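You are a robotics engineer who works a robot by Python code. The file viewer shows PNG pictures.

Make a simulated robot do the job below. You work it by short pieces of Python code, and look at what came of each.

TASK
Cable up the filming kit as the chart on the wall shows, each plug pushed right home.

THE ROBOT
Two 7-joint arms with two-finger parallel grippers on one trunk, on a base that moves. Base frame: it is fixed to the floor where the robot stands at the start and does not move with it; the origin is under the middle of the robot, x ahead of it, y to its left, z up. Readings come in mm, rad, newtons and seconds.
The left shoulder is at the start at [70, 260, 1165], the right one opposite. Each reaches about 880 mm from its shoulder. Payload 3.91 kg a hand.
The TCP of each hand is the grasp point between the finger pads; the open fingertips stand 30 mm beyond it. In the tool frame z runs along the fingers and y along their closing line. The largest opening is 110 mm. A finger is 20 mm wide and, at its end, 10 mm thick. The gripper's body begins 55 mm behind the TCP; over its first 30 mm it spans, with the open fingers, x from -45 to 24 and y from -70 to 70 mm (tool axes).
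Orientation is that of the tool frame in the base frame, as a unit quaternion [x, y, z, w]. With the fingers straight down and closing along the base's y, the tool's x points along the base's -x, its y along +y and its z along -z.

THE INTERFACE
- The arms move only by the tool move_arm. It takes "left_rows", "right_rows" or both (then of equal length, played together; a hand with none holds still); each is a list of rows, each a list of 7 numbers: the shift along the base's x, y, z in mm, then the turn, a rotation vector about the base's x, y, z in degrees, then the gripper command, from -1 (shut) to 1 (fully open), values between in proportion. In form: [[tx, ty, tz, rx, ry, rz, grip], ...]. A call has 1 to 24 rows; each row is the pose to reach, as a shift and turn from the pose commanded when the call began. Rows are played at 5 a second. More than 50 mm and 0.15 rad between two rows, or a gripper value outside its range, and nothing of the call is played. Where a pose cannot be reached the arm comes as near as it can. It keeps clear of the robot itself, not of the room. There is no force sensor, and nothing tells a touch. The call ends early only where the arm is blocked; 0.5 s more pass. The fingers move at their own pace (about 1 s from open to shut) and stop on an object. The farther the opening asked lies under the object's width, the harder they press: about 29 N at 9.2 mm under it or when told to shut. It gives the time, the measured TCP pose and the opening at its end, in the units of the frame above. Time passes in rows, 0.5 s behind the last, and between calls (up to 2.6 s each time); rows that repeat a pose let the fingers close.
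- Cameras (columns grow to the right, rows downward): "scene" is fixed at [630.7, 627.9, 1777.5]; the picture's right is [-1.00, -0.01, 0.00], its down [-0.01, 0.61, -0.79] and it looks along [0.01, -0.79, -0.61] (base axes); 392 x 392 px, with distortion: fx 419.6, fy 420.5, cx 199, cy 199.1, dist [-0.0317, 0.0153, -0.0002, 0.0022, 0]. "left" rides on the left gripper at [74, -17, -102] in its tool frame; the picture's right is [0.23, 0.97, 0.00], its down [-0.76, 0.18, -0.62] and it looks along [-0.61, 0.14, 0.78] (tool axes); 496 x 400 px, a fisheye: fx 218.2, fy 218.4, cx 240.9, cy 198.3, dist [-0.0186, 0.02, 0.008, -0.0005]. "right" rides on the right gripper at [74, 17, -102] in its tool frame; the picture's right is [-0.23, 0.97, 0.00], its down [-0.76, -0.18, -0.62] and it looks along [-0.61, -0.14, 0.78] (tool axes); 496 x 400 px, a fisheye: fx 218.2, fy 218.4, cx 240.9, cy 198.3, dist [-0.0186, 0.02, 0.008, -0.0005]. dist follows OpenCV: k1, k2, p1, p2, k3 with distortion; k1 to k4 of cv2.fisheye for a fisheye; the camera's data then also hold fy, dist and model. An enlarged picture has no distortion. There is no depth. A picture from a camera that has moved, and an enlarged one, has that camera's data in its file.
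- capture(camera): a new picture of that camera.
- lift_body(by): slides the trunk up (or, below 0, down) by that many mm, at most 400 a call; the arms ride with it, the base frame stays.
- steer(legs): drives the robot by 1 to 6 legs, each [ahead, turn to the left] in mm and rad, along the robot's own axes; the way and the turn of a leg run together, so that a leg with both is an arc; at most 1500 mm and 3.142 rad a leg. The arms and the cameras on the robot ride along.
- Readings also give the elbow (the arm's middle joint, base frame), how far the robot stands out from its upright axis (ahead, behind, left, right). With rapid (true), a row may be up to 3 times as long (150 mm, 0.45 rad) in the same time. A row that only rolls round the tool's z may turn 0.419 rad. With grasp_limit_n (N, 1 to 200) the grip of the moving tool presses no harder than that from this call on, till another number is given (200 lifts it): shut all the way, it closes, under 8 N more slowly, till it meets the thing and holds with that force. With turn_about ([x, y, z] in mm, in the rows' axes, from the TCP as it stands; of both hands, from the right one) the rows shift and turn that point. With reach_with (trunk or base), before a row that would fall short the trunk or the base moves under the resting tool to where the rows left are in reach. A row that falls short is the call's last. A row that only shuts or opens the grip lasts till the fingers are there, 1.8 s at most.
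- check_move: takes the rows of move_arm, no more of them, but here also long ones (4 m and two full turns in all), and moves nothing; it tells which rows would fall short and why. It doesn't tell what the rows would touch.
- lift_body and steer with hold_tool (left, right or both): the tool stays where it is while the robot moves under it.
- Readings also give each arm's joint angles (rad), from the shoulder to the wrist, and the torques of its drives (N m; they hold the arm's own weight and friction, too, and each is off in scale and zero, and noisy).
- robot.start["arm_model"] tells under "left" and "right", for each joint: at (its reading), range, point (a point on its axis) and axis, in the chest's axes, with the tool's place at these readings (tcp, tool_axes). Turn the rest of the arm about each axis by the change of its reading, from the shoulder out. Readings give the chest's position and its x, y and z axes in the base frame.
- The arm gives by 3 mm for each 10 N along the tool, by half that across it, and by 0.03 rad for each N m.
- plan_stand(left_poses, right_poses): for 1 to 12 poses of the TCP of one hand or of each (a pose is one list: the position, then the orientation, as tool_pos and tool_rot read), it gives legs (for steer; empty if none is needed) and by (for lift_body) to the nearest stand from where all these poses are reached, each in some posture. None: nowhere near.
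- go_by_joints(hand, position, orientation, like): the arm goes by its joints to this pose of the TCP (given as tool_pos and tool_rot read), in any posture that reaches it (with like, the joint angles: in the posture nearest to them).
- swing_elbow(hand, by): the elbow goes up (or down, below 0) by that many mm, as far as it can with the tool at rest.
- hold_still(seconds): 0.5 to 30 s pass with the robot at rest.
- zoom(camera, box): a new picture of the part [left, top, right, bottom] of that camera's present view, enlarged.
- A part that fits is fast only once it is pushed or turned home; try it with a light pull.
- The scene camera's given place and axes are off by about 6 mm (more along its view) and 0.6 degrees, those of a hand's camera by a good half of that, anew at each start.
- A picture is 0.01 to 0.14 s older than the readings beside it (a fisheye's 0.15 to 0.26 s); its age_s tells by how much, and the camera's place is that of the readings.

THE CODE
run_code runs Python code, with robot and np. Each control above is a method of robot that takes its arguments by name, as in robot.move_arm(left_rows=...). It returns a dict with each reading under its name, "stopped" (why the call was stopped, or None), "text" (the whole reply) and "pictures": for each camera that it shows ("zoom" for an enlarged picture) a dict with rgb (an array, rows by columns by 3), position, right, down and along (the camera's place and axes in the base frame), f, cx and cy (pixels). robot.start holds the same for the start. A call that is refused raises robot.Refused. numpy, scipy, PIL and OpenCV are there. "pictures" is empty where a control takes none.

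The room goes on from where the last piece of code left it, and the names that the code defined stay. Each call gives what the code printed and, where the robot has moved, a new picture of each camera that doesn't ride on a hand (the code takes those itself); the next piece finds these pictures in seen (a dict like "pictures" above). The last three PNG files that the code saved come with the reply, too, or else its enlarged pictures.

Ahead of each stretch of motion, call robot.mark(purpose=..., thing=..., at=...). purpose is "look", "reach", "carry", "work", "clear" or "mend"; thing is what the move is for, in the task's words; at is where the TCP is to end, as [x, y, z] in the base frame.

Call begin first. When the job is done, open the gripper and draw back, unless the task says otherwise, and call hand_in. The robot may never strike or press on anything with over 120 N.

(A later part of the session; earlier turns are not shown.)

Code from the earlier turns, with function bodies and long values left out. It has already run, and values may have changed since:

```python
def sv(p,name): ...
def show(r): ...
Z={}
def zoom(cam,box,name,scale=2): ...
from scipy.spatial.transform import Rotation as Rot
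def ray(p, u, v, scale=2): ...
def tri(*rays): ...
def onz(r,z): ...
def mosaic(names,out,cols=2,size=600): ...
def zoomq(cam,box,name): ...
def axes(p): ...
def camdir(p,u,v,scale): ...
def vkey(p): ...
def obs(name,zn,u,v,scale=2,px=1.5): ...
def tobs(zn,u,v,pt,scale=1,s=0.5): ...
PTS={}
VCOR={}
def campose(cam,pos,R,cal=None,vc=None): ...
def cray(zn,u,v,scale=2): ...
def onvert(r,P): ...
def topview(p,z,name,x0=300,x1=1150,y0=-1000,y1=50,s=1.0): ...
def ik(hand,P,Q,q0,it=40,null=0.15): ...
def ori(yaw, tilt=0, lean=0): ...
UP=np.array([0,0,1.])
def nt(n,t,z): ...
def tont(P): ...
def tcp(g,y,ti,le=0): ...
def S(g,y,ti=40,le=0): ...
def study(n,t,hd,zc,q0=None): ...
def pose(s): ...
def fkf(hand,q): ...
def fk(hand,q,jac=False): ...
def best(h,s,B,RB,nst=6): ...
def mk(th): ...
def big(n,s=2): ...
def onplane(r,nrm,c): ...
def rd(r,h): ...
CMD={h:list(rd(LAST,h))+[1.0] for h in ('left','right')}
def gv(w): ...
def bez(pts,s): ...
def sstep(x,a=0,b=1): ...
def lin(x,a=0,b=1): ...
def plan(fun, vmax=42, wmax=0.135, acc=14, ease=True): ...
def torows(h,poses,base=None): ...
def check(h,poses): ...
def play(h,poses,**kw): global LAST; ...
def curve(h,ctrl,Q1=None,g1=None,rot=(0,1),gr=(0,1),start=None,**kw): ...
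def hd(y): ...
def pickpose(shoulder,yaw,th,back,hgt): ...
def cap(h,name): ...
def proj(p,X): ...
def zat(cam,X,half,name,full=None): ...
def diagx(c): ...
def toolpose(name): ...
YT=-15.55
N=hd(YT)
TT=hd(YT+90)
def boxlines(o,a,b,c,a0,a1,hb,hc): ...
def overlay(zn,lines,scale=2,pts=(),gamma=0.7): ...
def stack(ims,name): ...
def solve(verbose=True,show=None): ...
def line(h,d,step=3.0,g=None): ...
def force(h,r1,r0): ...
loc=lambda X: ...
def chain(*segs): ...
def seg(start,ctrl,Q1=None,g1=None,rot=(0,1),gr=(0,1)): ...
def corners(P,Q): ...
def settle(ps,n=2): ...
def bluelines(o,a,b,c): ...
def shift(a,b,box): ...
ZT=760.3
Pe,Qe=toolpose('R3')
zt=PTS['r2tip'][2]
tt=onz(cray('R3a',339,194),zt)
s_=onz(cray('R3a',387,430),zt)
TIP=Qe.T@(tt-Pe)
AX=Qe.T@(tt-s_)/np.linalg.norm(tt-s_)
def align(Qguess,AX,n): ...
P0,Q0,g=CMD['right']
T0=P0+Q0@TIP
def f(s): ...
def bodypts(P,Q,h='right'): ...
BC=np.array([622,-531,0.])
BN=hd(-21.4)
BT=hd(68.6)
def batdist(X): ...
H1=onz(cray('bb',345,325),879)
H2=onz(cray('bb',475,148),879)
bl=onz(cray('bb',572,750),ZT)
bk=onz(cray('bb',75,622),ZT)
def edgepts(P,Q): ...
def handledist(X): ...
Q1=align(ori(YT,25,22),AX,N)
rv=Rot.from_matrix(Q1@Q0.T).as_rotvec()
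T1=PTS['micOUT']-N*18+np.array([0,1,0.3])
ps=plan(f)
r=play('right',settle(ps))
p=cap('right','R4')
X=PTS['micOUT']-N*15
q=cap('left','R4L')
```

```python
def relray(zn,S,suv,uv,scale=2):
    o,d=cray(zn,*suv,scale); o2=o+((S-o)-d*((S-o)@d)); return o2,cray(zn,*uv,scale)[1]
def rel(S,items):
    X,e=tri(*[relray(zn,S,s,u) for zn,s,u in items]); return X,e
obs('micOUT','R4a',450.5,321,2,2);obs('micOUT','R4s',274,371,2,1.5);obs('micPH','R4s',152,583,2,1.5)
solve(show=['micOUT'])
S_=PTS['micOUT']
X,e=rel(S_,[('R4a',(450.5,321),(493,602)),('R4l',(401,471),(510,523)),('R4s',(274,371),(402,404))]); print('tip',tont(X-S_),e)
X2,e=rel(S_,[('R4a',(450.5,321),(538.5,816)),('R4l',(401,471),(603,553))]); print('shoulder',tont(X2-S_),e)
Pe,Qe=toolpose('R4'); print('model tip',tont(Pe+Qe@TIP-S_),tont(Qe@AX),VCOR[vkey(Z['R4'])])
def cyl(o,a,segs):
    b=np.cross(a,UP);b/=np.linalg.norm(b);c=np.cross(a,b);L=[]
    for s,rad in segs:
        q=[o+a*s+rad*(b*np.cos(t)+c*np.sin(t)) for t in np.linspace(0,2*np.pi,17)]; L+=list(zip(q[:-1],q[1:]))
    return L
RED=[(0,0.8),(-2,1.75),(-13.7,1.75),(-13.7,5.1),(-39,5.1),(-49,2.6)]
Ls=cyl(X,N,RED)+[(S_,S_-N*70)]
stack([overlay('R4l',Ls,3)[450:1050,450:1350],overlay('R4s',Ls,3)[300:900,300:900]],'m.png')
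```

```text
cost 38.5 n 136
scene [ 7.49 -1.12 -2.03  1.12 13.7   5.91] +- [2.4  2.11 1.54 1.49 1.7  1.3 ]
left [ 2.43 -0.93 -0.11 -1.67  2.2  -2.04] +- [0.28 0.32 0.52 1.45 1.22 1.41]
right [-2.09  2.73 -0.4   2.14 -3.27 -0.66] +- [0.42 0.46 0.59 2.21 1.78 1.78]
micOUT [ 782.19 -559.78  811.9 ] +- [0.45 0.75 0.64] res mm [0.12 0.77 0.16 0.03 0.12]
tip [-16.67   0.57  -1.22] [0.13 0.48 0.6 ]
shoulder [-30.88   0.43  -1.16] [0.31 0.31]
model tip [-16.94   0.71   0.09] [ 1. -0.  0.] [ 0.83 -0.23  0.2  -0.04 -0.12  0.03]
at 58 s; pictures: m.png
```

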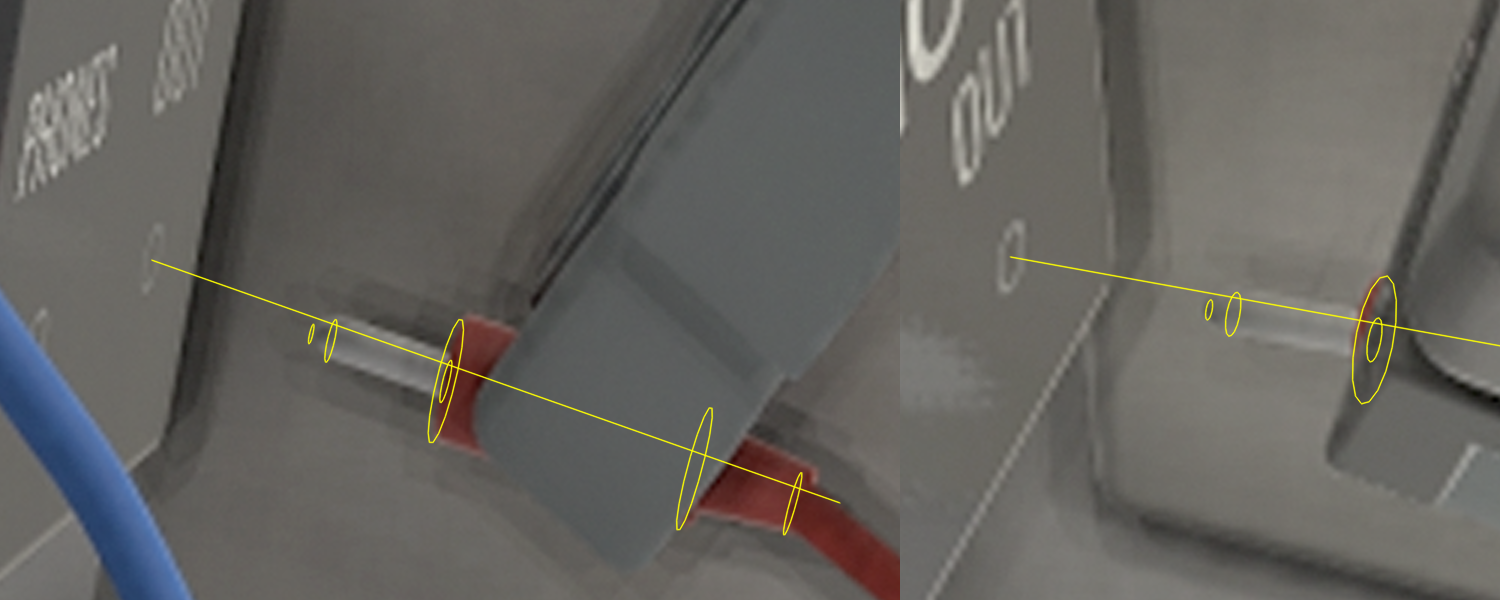

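```python
P0=CMD['right'][0]; P1=P0+nt(15,-0.5,1.2)
ps=settle(curve('right',[P0+nt(6,-0.5,1.2),P1],vmax=11))
robot.mark(purpose='carry',thing='red plug to mic OUT',at=[float(x) for x in P1])
r=play('right',ps); rfree=r
def look(h,X,tag,half=40,other='left',oh=9,sh=9):
    p=cap(h,tag); zat(h,X,half,tag+'a',p)
    q=cap(other,tag+'O'); zat(other,X,oh,tag+'o',q); zat('scene',X,sh,tag+'s')
    stack([overlay(tag+'a',[],2,gamma=0.6)],'m2.png'); stack([overlay(tag+'o',[],2,gamma=0.6)[100:884,100:884],overlay(tag+'s',[],2,gamma=0.6)],'m.png')
look('right',S_-N*8,'R5')
```

```text
right rows 6 at [ 743.6 -537.6  838.2] err [ 0.1   0.02 -0.88] rot err deg [-0.22 -0.02 -0.03] w 9.2 q [ 1.65 -0.02 -2.16  1.22 -1.21 -0.28 -0.45] tq [28.88  1.88  5.36 -1.06 -0.51 -0.69  0.07]
at 59 s; pictures: scene, m2.png, m.png
```

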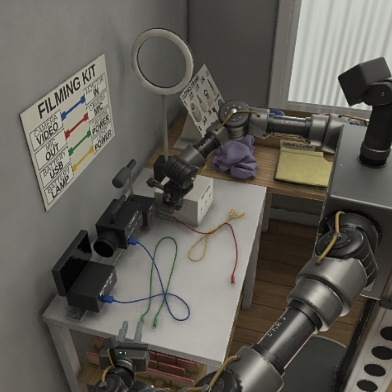

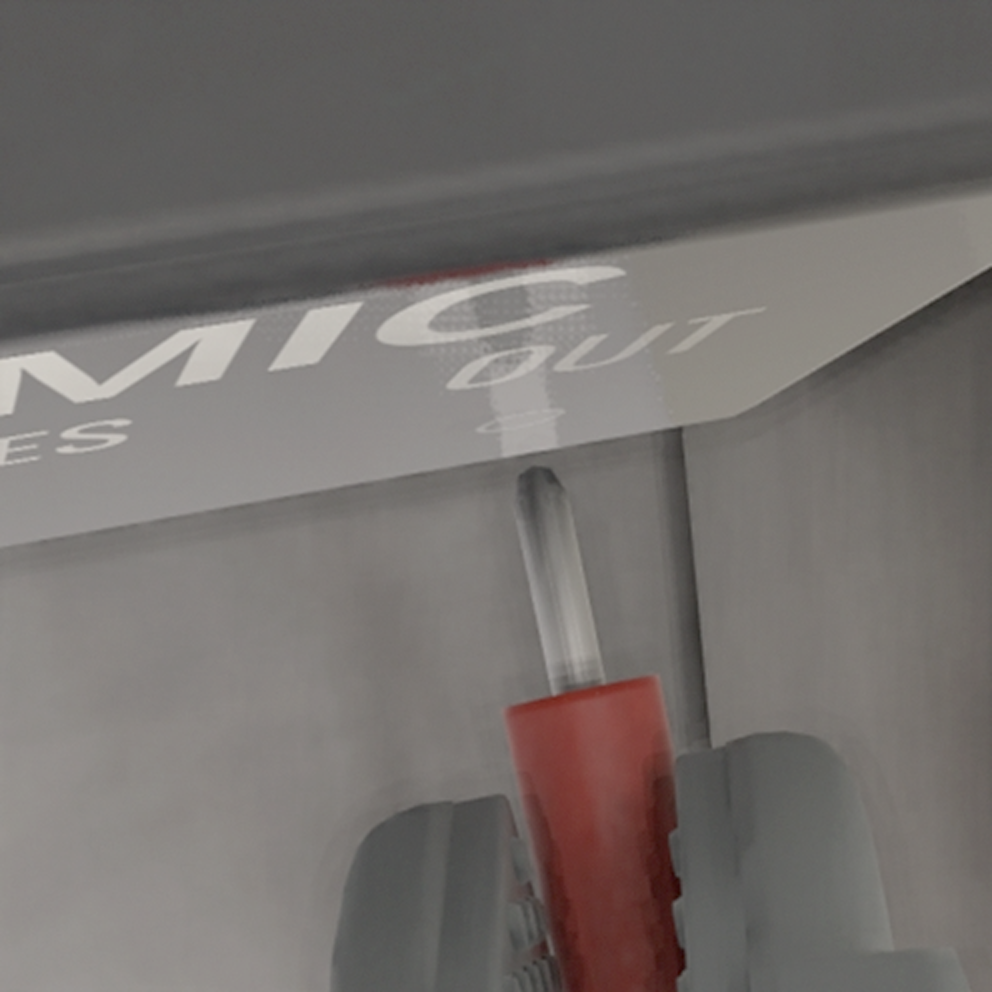

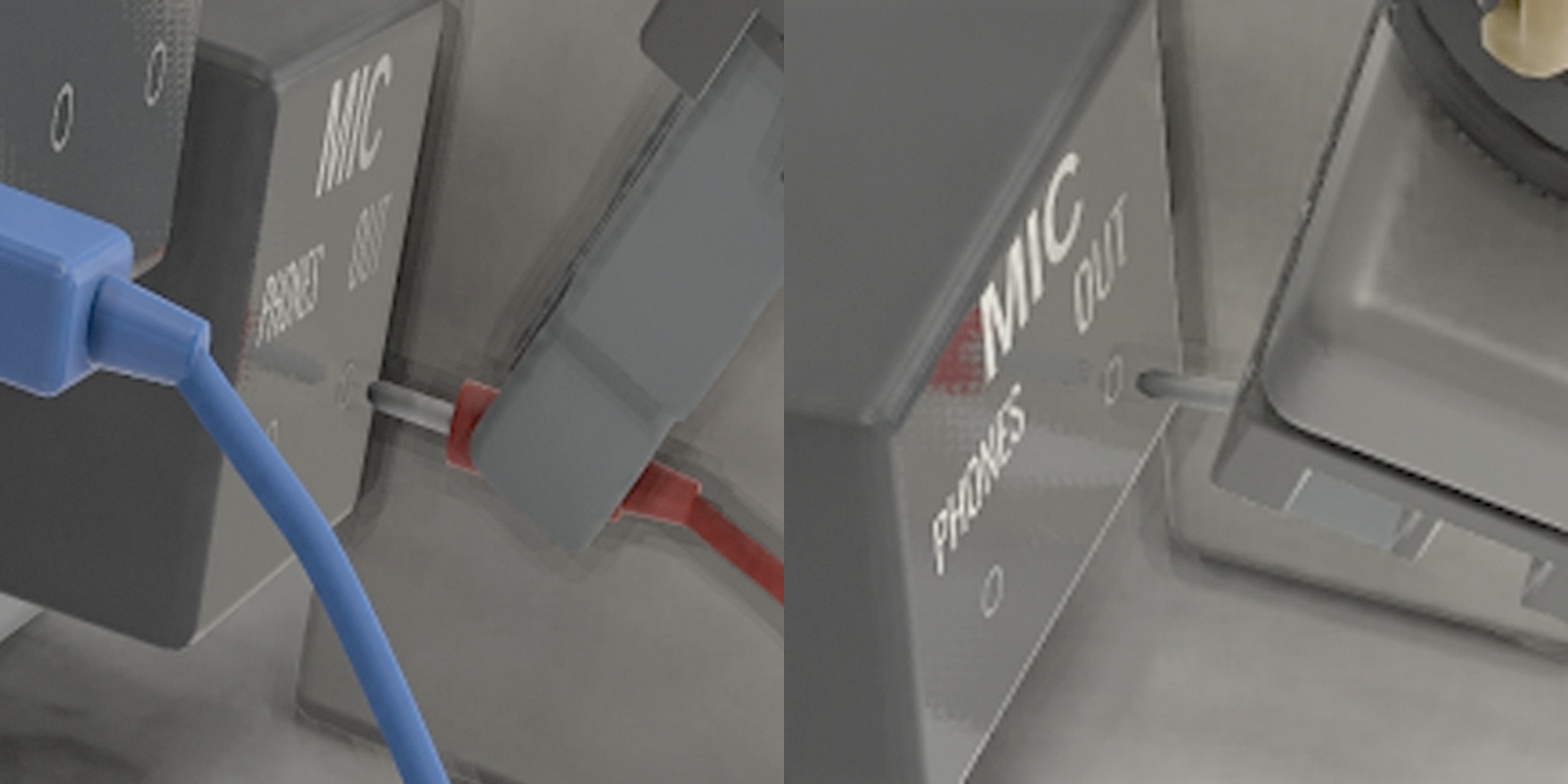

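```python
X,e=rel(S_,[('R5a',(520.5,421.5),(535,467)),('R5o',(446,486),(466,491)),('R5s',(328,380),(352,381))]); d=tont(X-S_); print('tip',d,e)
if np.hypot(d[1],d[2])<1.0:
    P0,Q0,_=CMD['right']; L=-d[0]+13.7
    ps=[(P0+nt(n_,-d[1],-d[2]),Q0,-1.) for n_ in (2,4.5,8,11.5,L-1,L+1.8,L+4,L+4,L+4)]
    robot.mark(purpose='work',thing='red plug into mic OUT',at=[float(x) for x in ps[-1][0]])
    r=play('right',ps); print(tont(rd(r,'right')[0]-CMD['right'][0]),'F',force('right',r,rfree))
    look('right',S_-N*8,'R6')
```

```text
tip [-2.88 -0.32  0.19] [0.07 0.05 0.04]
right rows 9 at [ 760.5 -541.5  838. ] err [-2.9   1.33 -0.89] rot err deg [-0.22  0.64 -0.3 ] w 9.2 q [ 1.63 -0.06 -2.17  1.09 -1.19 -0.23 -0.53] tq [33.05  1.25  5.28 -2.94  1.86 -2.37  0.07]
[-3.15  0.51 -0.89] F [12.2   2.28 -1.81]
at 61 s; pictures: scene, m2.png, m.png
```

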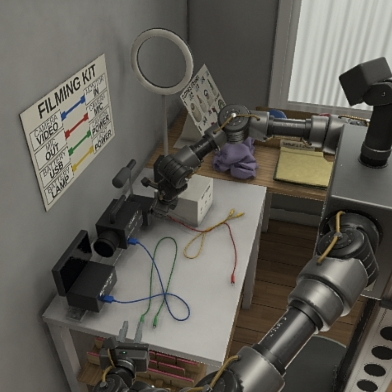

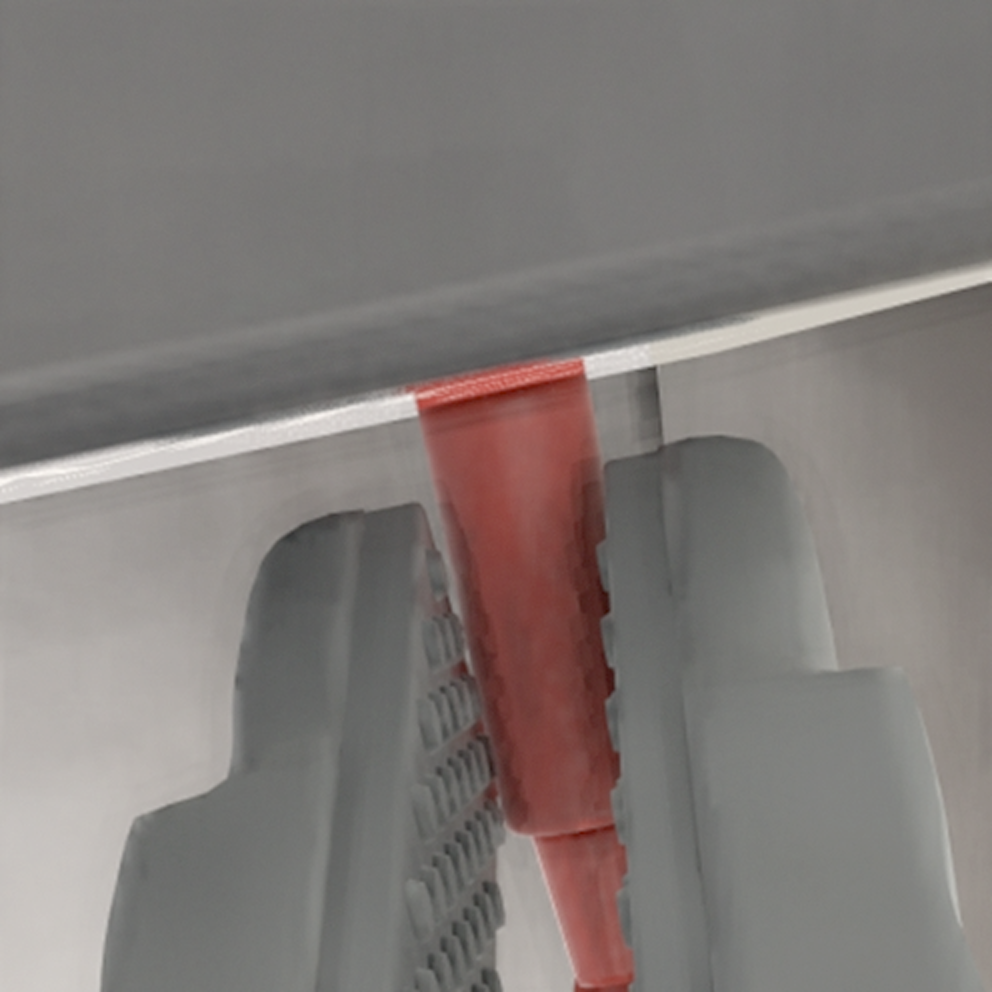

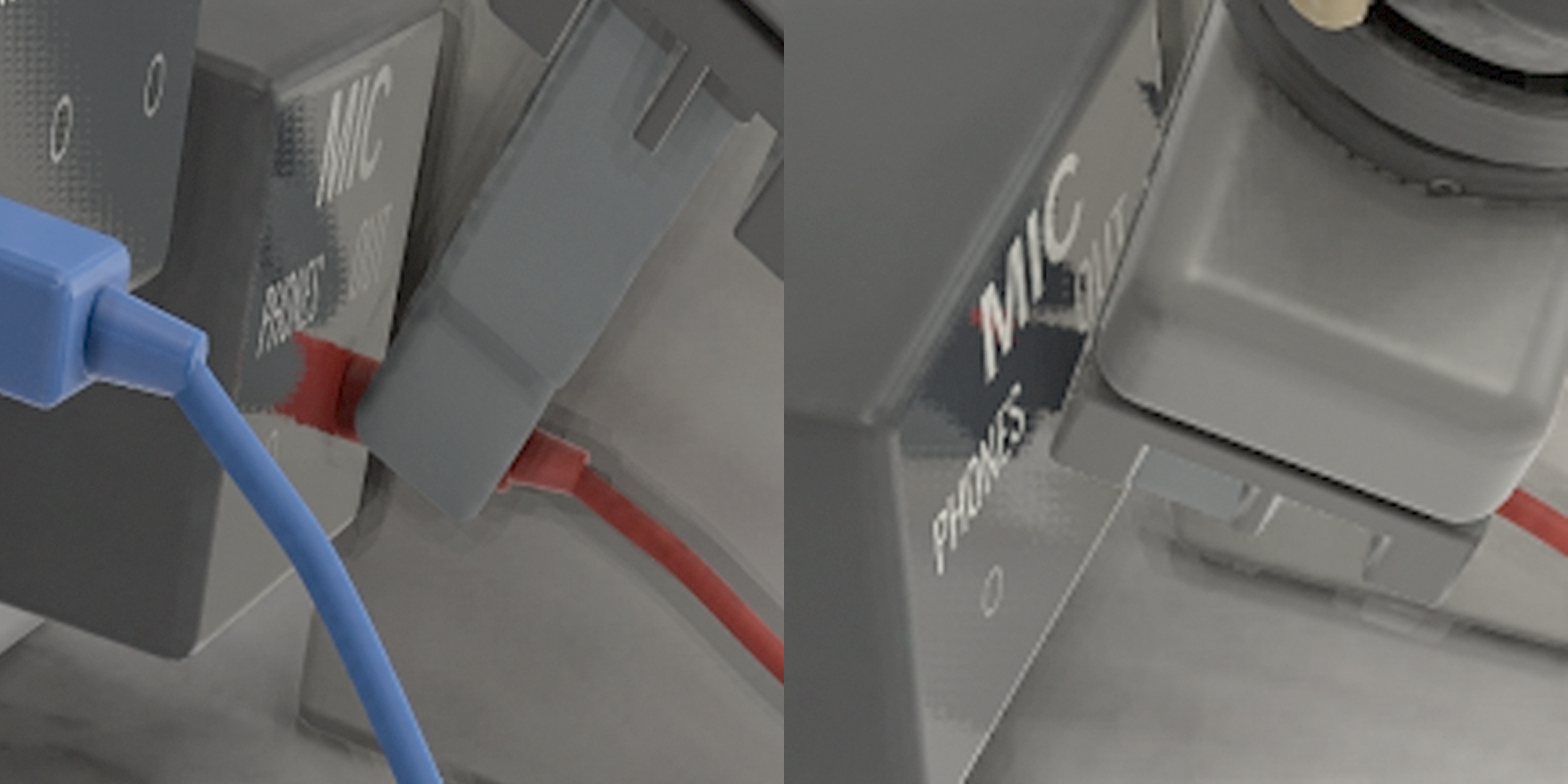

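```python
ps=settle(line('right',-N*4.7,2.4),2)
robot.mark(purpose='work',thing='light pull on red plug in mic OUT',at=[float(x) for x in ps[-1][0]])
r=play('right',ps); print(tont(rd(r,'right')[0]-CMD['right'][0]),'F',force('right',r,rfree))
look('right',S_-N*8,'R7')
zoomq('scene',[165,195,265,295],'t1');q=Z['R7O'];zat('left',PTS['r2tip']*.5+PTS['r2boot']*.5,14,'t2',q)
stack([overlay('t1',[],2,gamma=1),overlay('t2',[],1,gamma=1)],'m3.png')
```

```text
right rows 4 at [ 760.2 -541.6  837.8] err [ 1.32 -0.03 -1.09] rot err deg [-0.08  0.23  0.06] w 9.2 q [ 1.63 -0.05 -2.17  1.11 -1.19 -0.24 -0.52] tq [30.92  1.25  5.4  -1.55 -0.12 -1.06  0.1 ]
[ 1.28  0.33 -1.09] F [1.7  0.78 1.57]
at 62 s; pictures: scene, m2.png, m.png, m3.png
```

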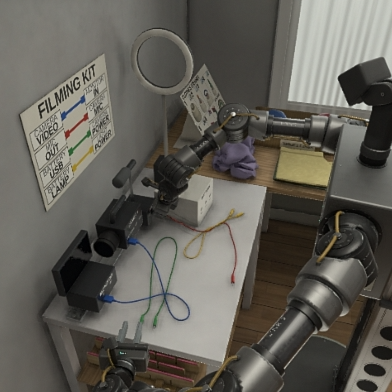

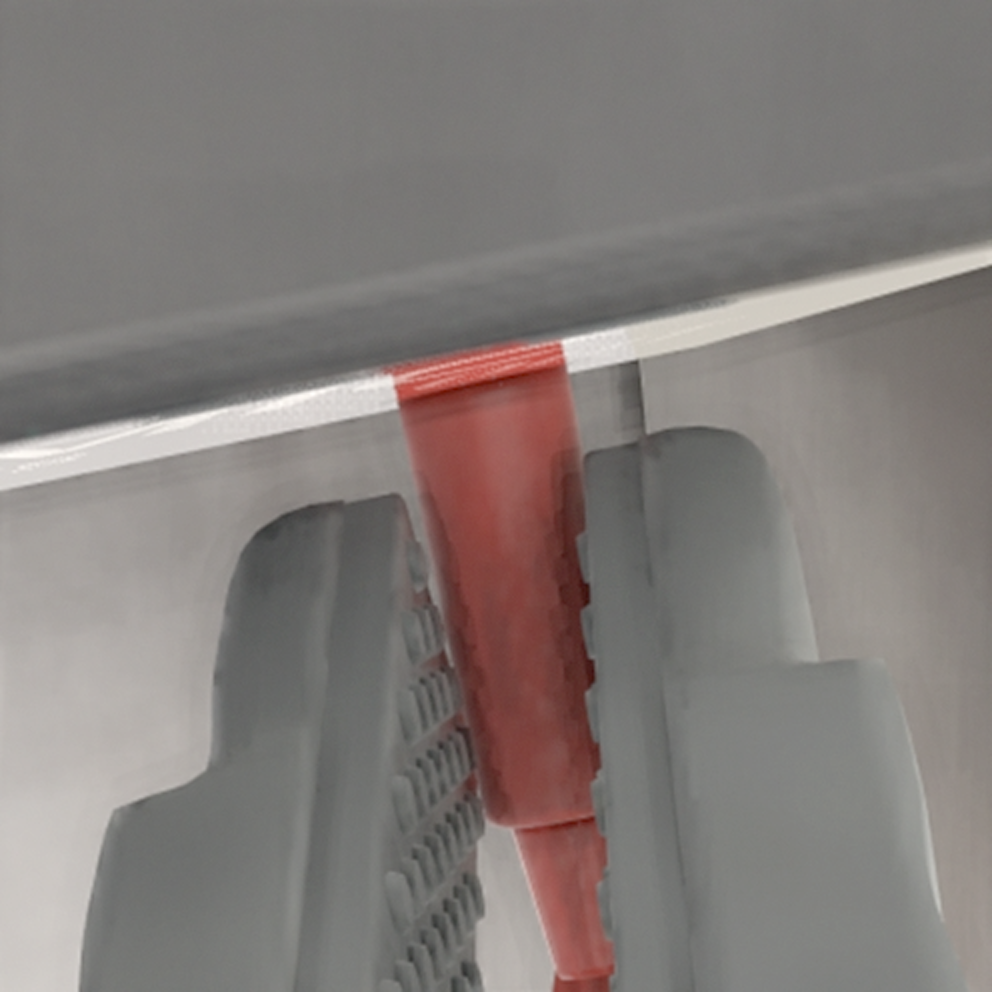

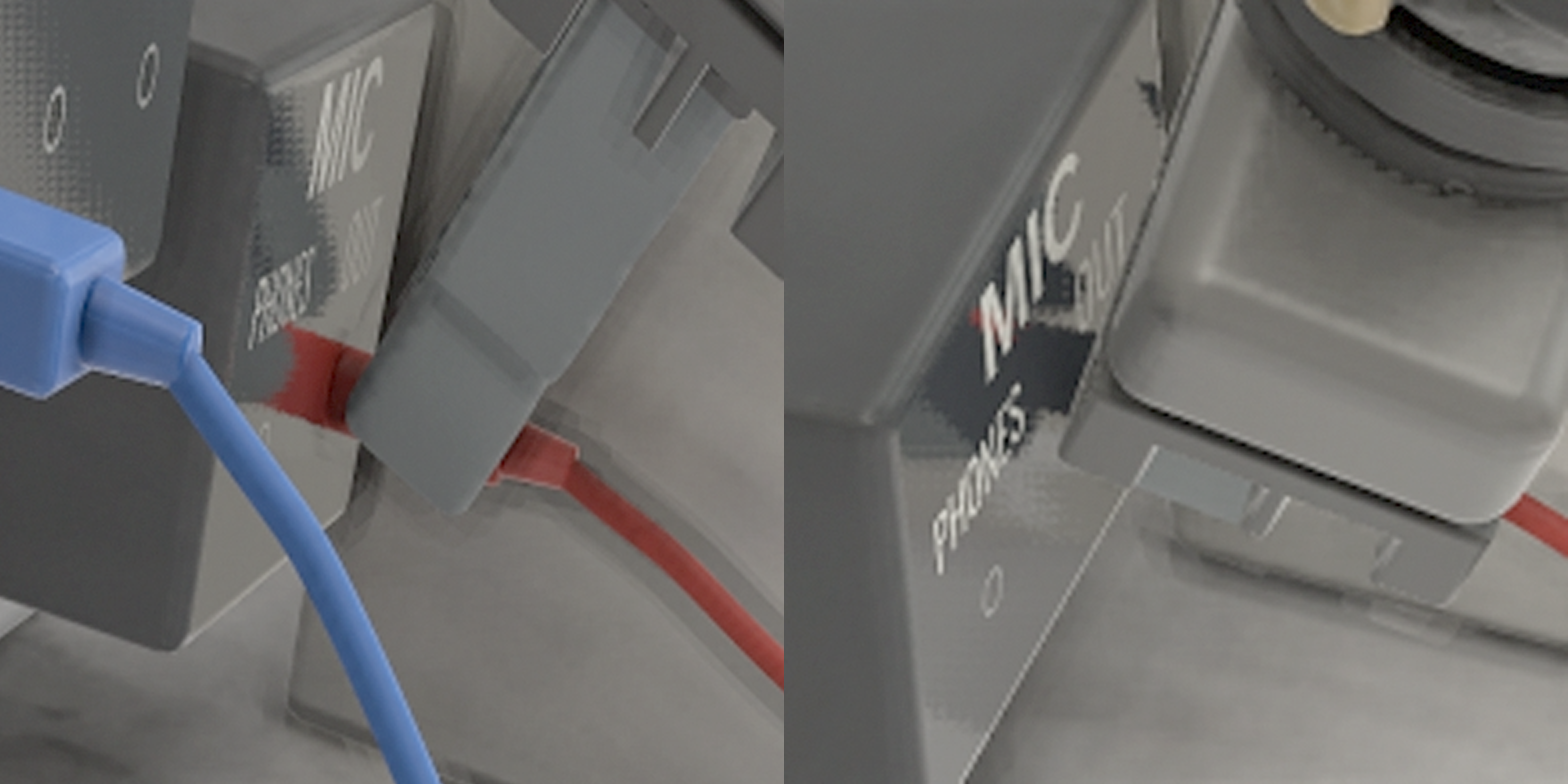

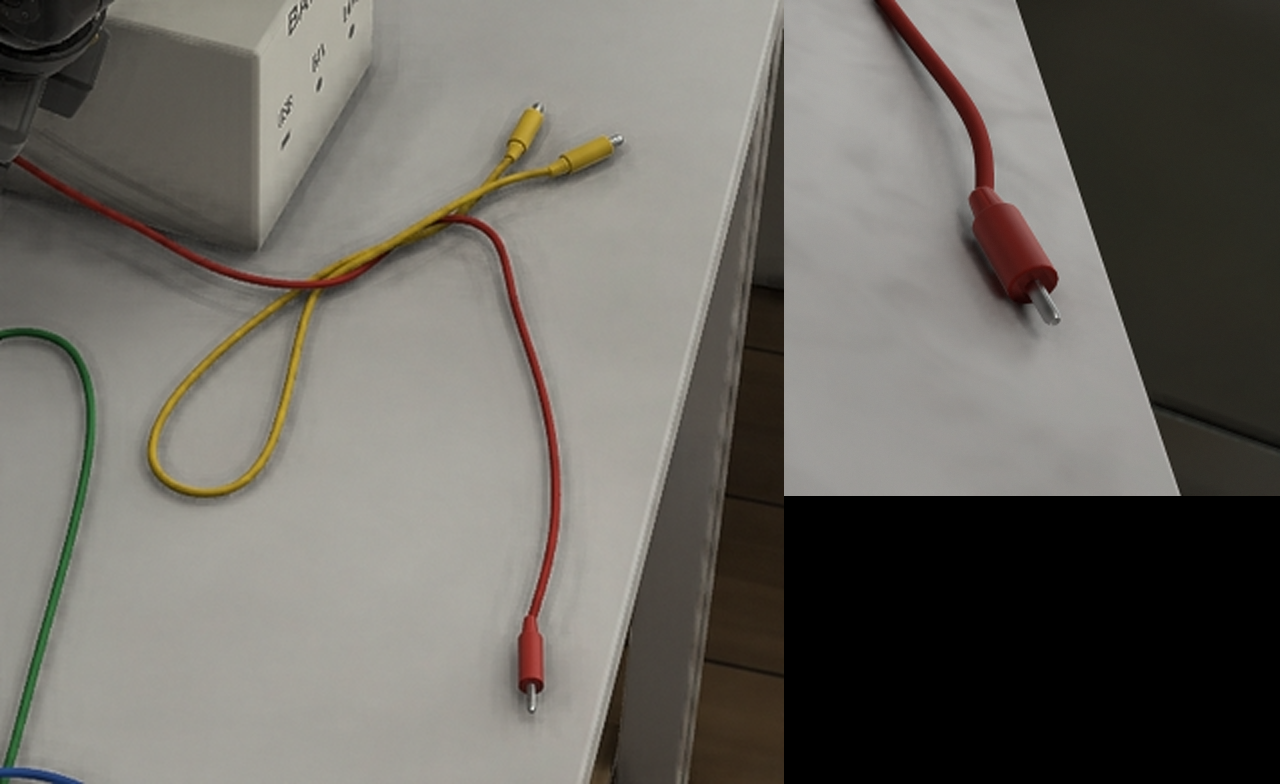

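```python
print(onz(cray('t1',532,710),765.2),onz(cray('t1',532,617),765.2),PTS['r2tip'])
P0,Q0,_=CMD['right']; g=gv(15.5)
Pg,Qg=pickpose([511.1,-261.6],87,25,21.5,1.2); Pg=Pg+np.array([0.2,1.0,0.6])
A=P0-Q0[:,2]*30
robot.mark(purpose='clear',thing='red plug in mic OUT',at=[float(x) for x in A])
f1=seg((P0,Q0,g),[A]); f2=seg((A,Q0,g),[A-Q0[:,2]*40+TT*20,nt(700,-180,930),Pg+UP*80,Pg],Qg,gv(24),rot=(0.08,0.88),gr=(0.2,0.4))
ps=[(P0,Q0,g)]+plan(chain((f1,1),(f2,8)))
print([(round(batdist(bodypts(P,Q))),round(handledist(edgepts(P,Q)))) for P,Q,_ in ps],len(ps),check('right',ps))
```

```text
[ 511.8  -248.27  765.2 ] [ 508.52 -297.91  765.2 ] [ 511.59 -247.84  765.05]
[(11, 19), (16, 23), (31, 46), (43, 55), (55, 67), (69, 81), (81, 96), (91, 113), (97, 131), (105, 149), (115, 168), (127, 187), (140, 205), (154, 220), (165, 233), (173, 244), (178, 253), (186, 261), (187, 262)] 19 every row is in reach
at 62 s; pictures: scene
```

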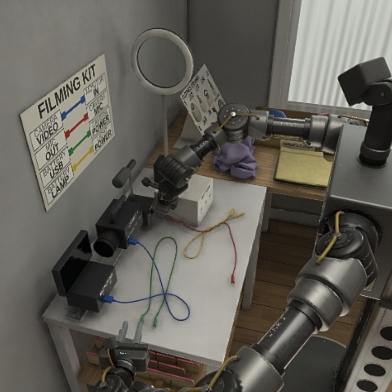

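```python
r=play('right',ps[:3])
robot.mark(purpose='reach',thing='second red plug',at=[float(x) for x in Pg])
r=play('right',ps[3:]+[(Pg,Qg,gv(24)),(Pg,Qg,-1.)])
p=cap('right','R8'); zoomq('right',[210,110,290,190],'R8a');big('R8a')
q=cap('left','R8L');zat('left',PTS['r2tip']-hd(87)*15,12,'R8l',q);zat('left',PTS['micOUT']-N*15,11,'R8m',q);zat('scene',PTS['r2tip']-hd(87)*15,12,'R8s')
stack([overlay('R8l',[],1),overlay('R8s',[],1),overlay('R8m',[],1)],'m.png')
```

```text
right rows 3 at [ 741.8 -513.2  874.7] err [-1.76  0.68  0.36] rot err deg [-0.12  0.1   0.07] w 15.2 q [ 1.7  -0.06 -2.11  1.25 -1.29 -0.24 -0.4 ] tq [27.62  0.89  5.11 -1.44 -0.55 -0.48  0.03]
right rows 18 at [ 509.9 -285.   794. ] err [-0.09  0.68  0.48] rot err deg [-0.07  0.24  0.06] w 8.7 q [ 1.52  0.13 -2.03  1.99 -0.71 -0.18 -1.72] tq [22.1  -0.13  7.14  1.46  1.26  0.01  0.04]
at 68 s; pictures: scene, R8a.png, m.png
```

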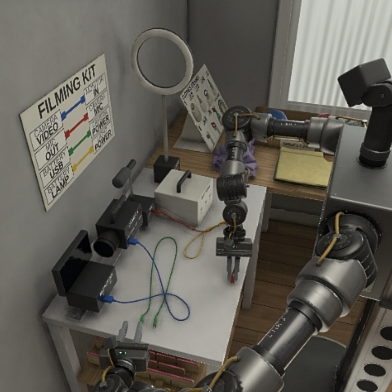

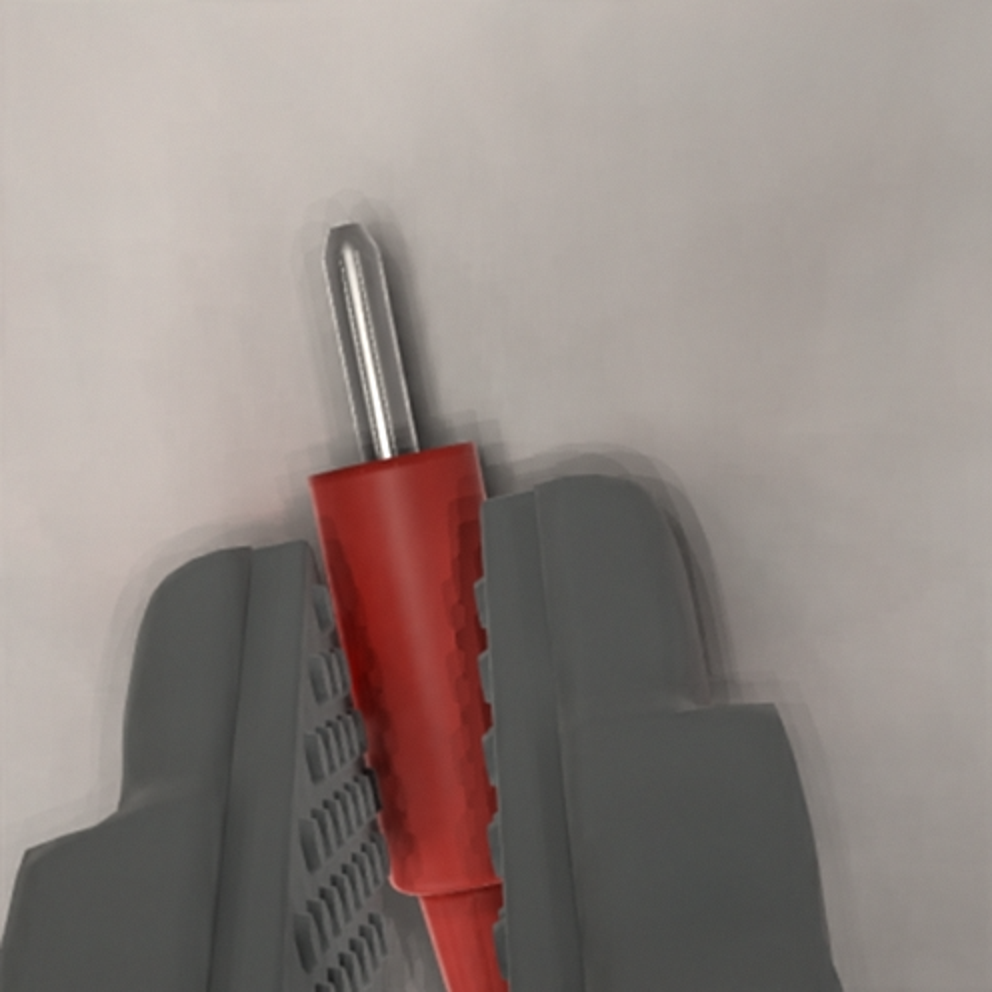

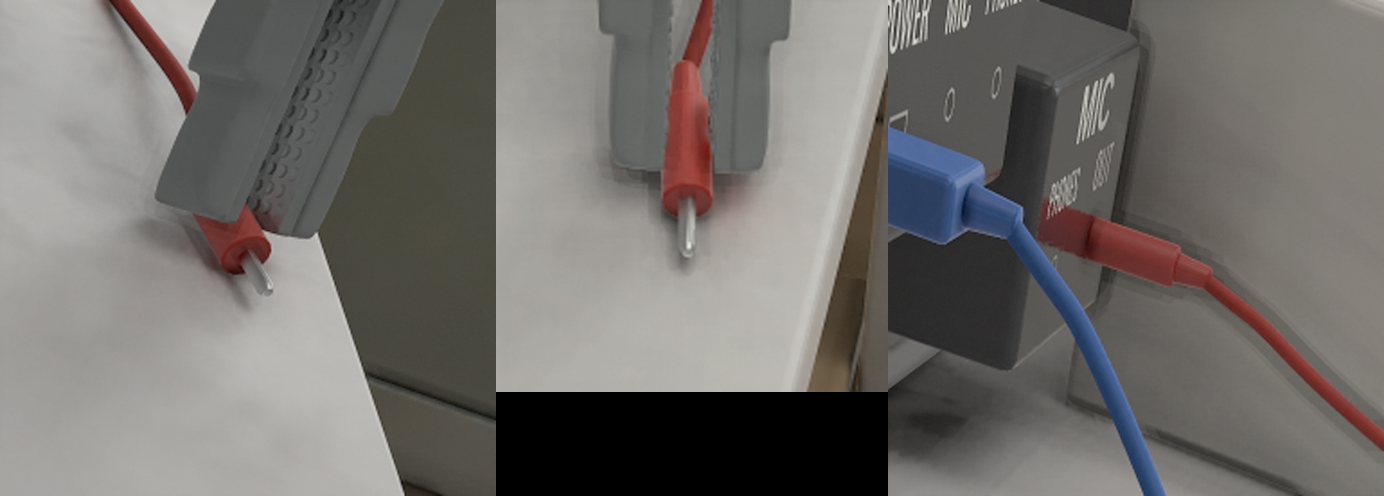

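```python
Pe,Qe=toolpose('R8')
tt=onz(cray('R8a',342,225),765.0); s_=onz(cray('R8a',391,460),765.0)
TIP=Qe.T@(tt-Pe); AX=Qe.T@(tt-s_)/np.linalg.norm(tt-s_); print('TIP',TIP,'AX',AX,np.linalg.norm(tt-s_))
S_=PTS['MIC']; Q1=align(ori(YT,25,0),AX,N); T1=S_-N*7+UP*0.8
P0,Q0,g=CMD['right']; T0=P0+Q0@TIP; rv=Rot.from_matrix(Q1@Q0.T).as_rotvec()
def f(s):
    Q=Rot.from_rotvec(rv*lin(s,0.08,0.85)).as_matrix()@Q0
    return bez([T0,T0+UP*55,nt(700,-110,850),T1-N*70,T1],s)-Q@TIP,Q,-1.
ps=plan(f); txt=check('right',ps+[(ps[-1][0]+N*26,Q1,-1.)]); print(len(ps),txt,min(batdist(bodypts(P,Q)) for P,Q,_ in ps))
if 'every row' in txt:
    robot.mark(purpose='carry',thing='red plug to camera MIC',at=[float(x) for x in ps[-1][0]])
    r=play('right',settle(ps)); rfree=r
    look('right',S_-N*10,'R9',oh=11)
```

```text
TIP [23.6   0.17 41.51] AX [ 0.91 -0.01  0.42] 13.69099853582765
17 every row is in reach 116.3791512646209
right rows 19 at [ 779.5 -399.5  889.7] err [ 0.53  0.67 -0.53] rot err deg [-0.23  0.13  0.  ] w 8.8 q [ 1.7  -0.09 -1.96  1.2  -1.1  -0.15 -0.33] tq [27.23  1.6   6.29 -0.83  0.53 -0.61  0.09]
at 72 s; pictures: scene, m2.png, m.png
```

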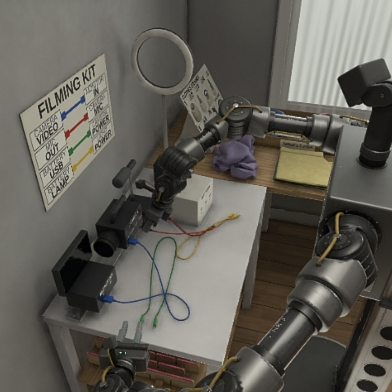

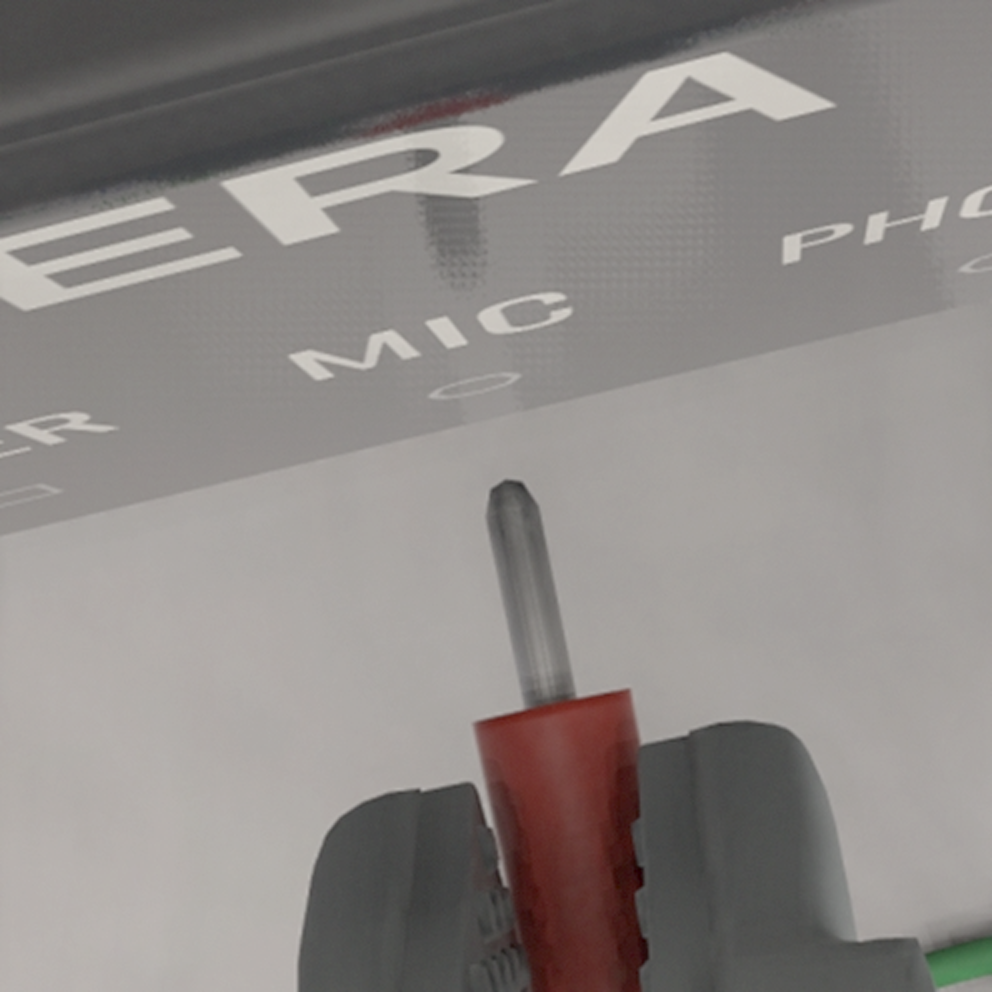

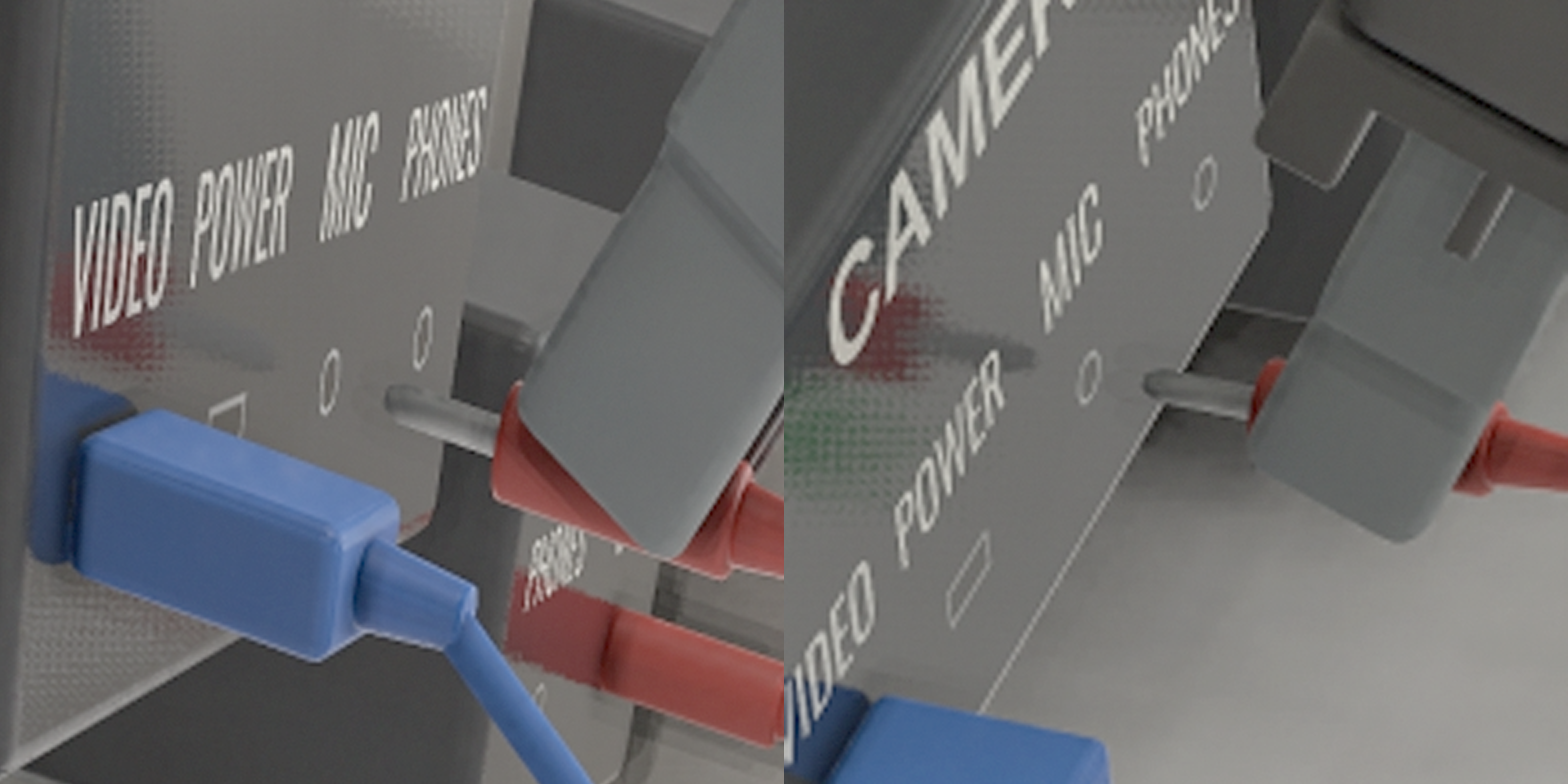

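```python
X,e=rel(S_,[('R9a',(474,386),(507,481)),('R9o',(429.5,482),(485,499)),('R9s',(304.5,377),(359,382))]); d=tont(X-S_); print('tip',d,e)
X2,e=rel(S_,[('R9a',(474,386),(552,706)),('R9o',(429.5,482),(607,540))]); print('shoulder',tont(X2-S_),e)
if np.hypot(d[1],d[2])<1.5:
    P0,Q0,_=CMD['right']; L=-d[0]+13.7
    ps=[(P0+nt(n_,-d[1],-d[2]),Q0,-1.) for n_ in (2.5,5,7.5,11,15,L-1,L+2,L+4.7,L+4.7,L+4.7)]
    robot.mark(purpose='work',thing='red plug into camera MIC',at=[float(x) for x in ps[-1][0]])
    r=play('right',ps); print(tont(rd(r,'right')[0]-CMD['right'][0]),'F',force('right',r,rfree))
    look('right',S_-N*10,'R10',oh=11)
```

```text
tip [-5.93 -0.81  0.03] [0.02 0.03 0.04]
shoulder [-19.78  -0.73   0.23] [0.14 0.14]
right rows 10 at [ 799.7 -403.8  889.5] err [-2.93  2.11 -0.7 ] rot err deg [-0.09  0.72  0.26] w 8.8 q [ 1.69 -0.13 -1.98  1.05 -1.08 -0.08 -0.42] tq [30.69  3.72  5.44 -3.41  2.12 -2.13  0.03]
[-3.38  1.25 -0.7 ] F [10.38  1.42 -1.03]
at 74 s; pictures: scene, m2.png, m.png
```

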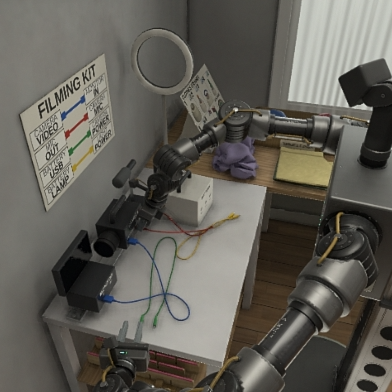

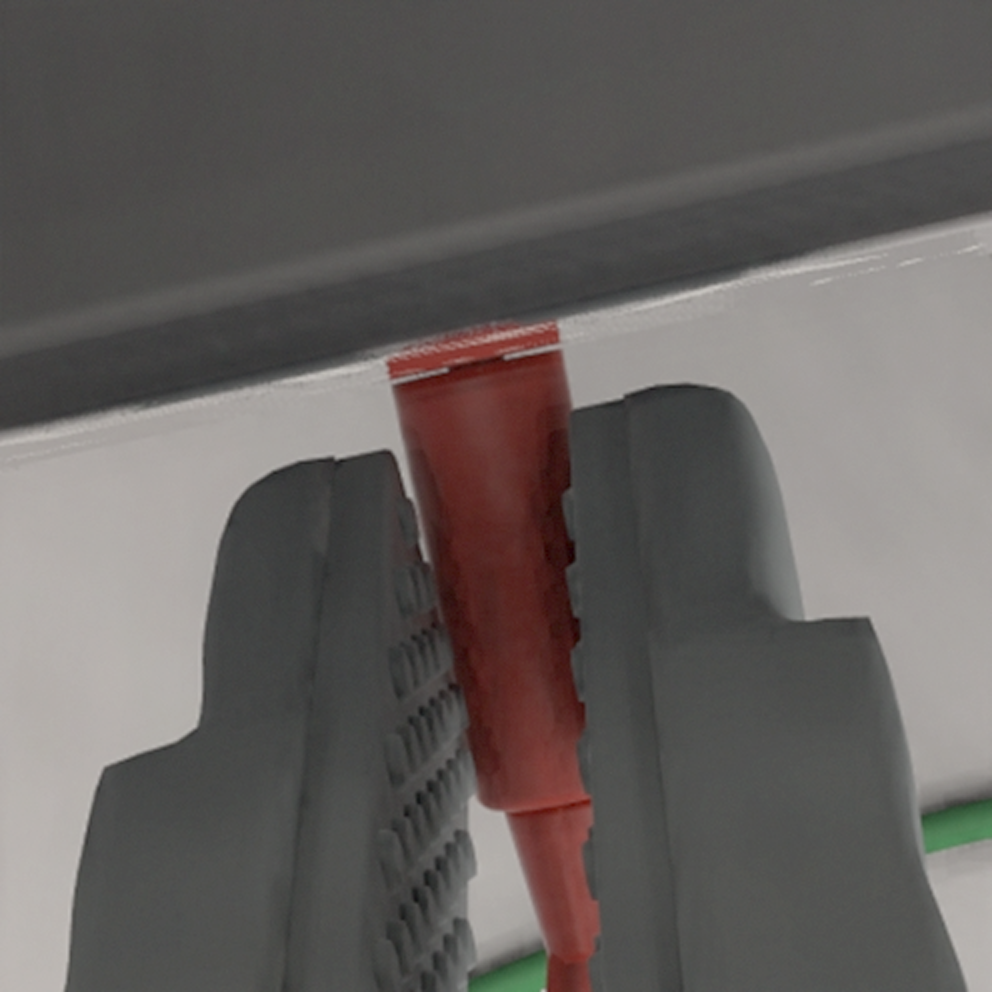

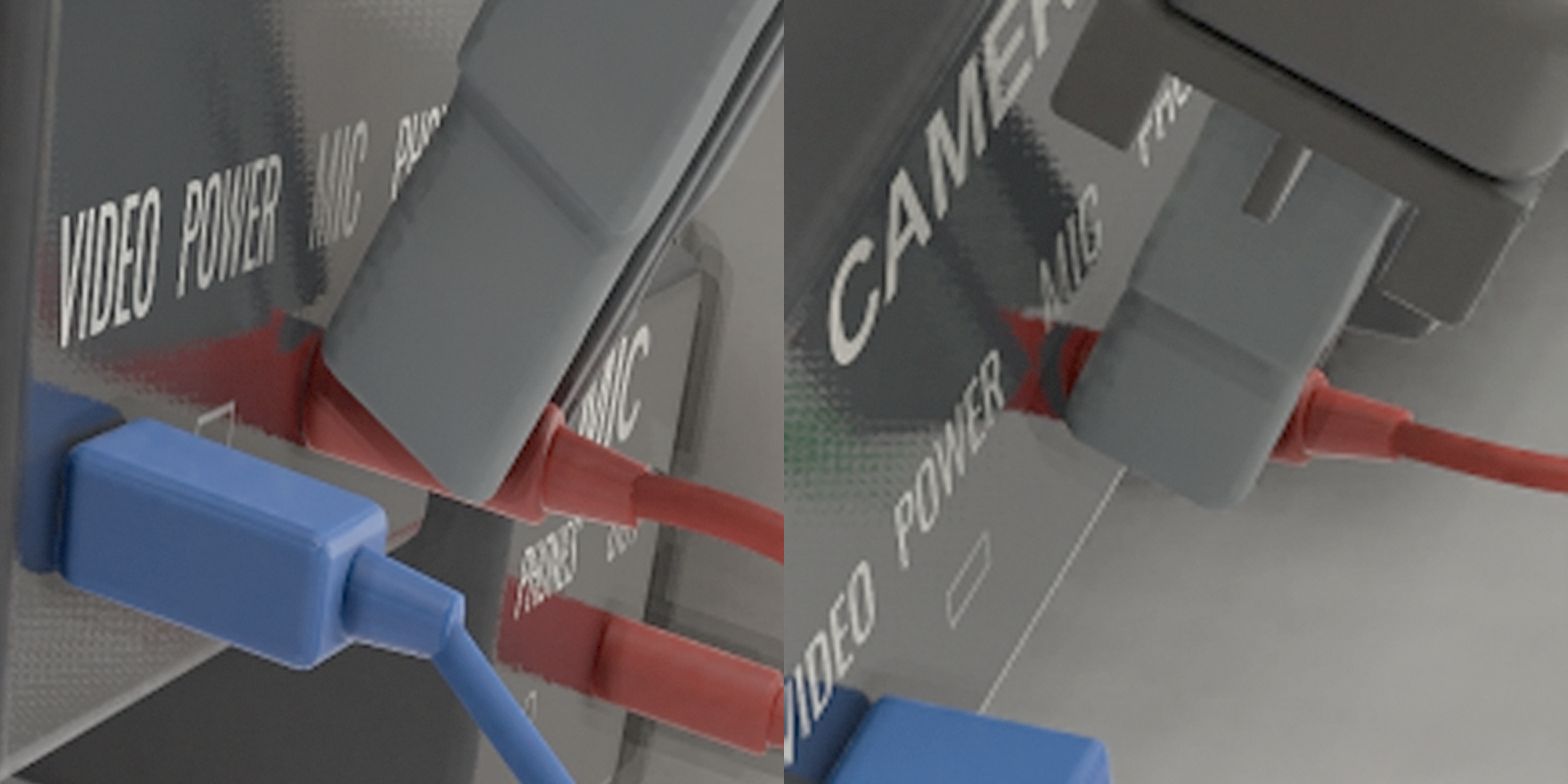

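```python
r=play('right',settle(line('right',N*2.5,1.3),2)); print(tont(rd(r,'right')[0]-CMD['right'][0]),'F',force('right',r,rfree))
p=cap('right','R11');zat('right',S_-N*2,20,'R11a',p);zat('scene',S_-N*10,9,'R11s');print(shift('R10s','R11s',(255,180,315,235)))
stack([overlay('R11a',[],2,gamma=0.6)],'m.png')
```

```text
right rows 4 at [ 799.9 -403.8  889.5] err [-5.13  2.78 -0.7 ] rot err deg [-0.02  1.05  0.14] w 8.8 q [ 1.69 -0.14 -1.98  1.04 -1.08 -0.07 -0.42] tq [32.41  4.1   5.51 -4.3   3.28 -2.77  0.05]
[-5.69  1.3  -0.7 ] F [15.43  3.4  -1.41]
(array([-0.34,  0.09], dtype=float32), 0.9872286915779114)
at 75 s; pictures: scene, m.png
```

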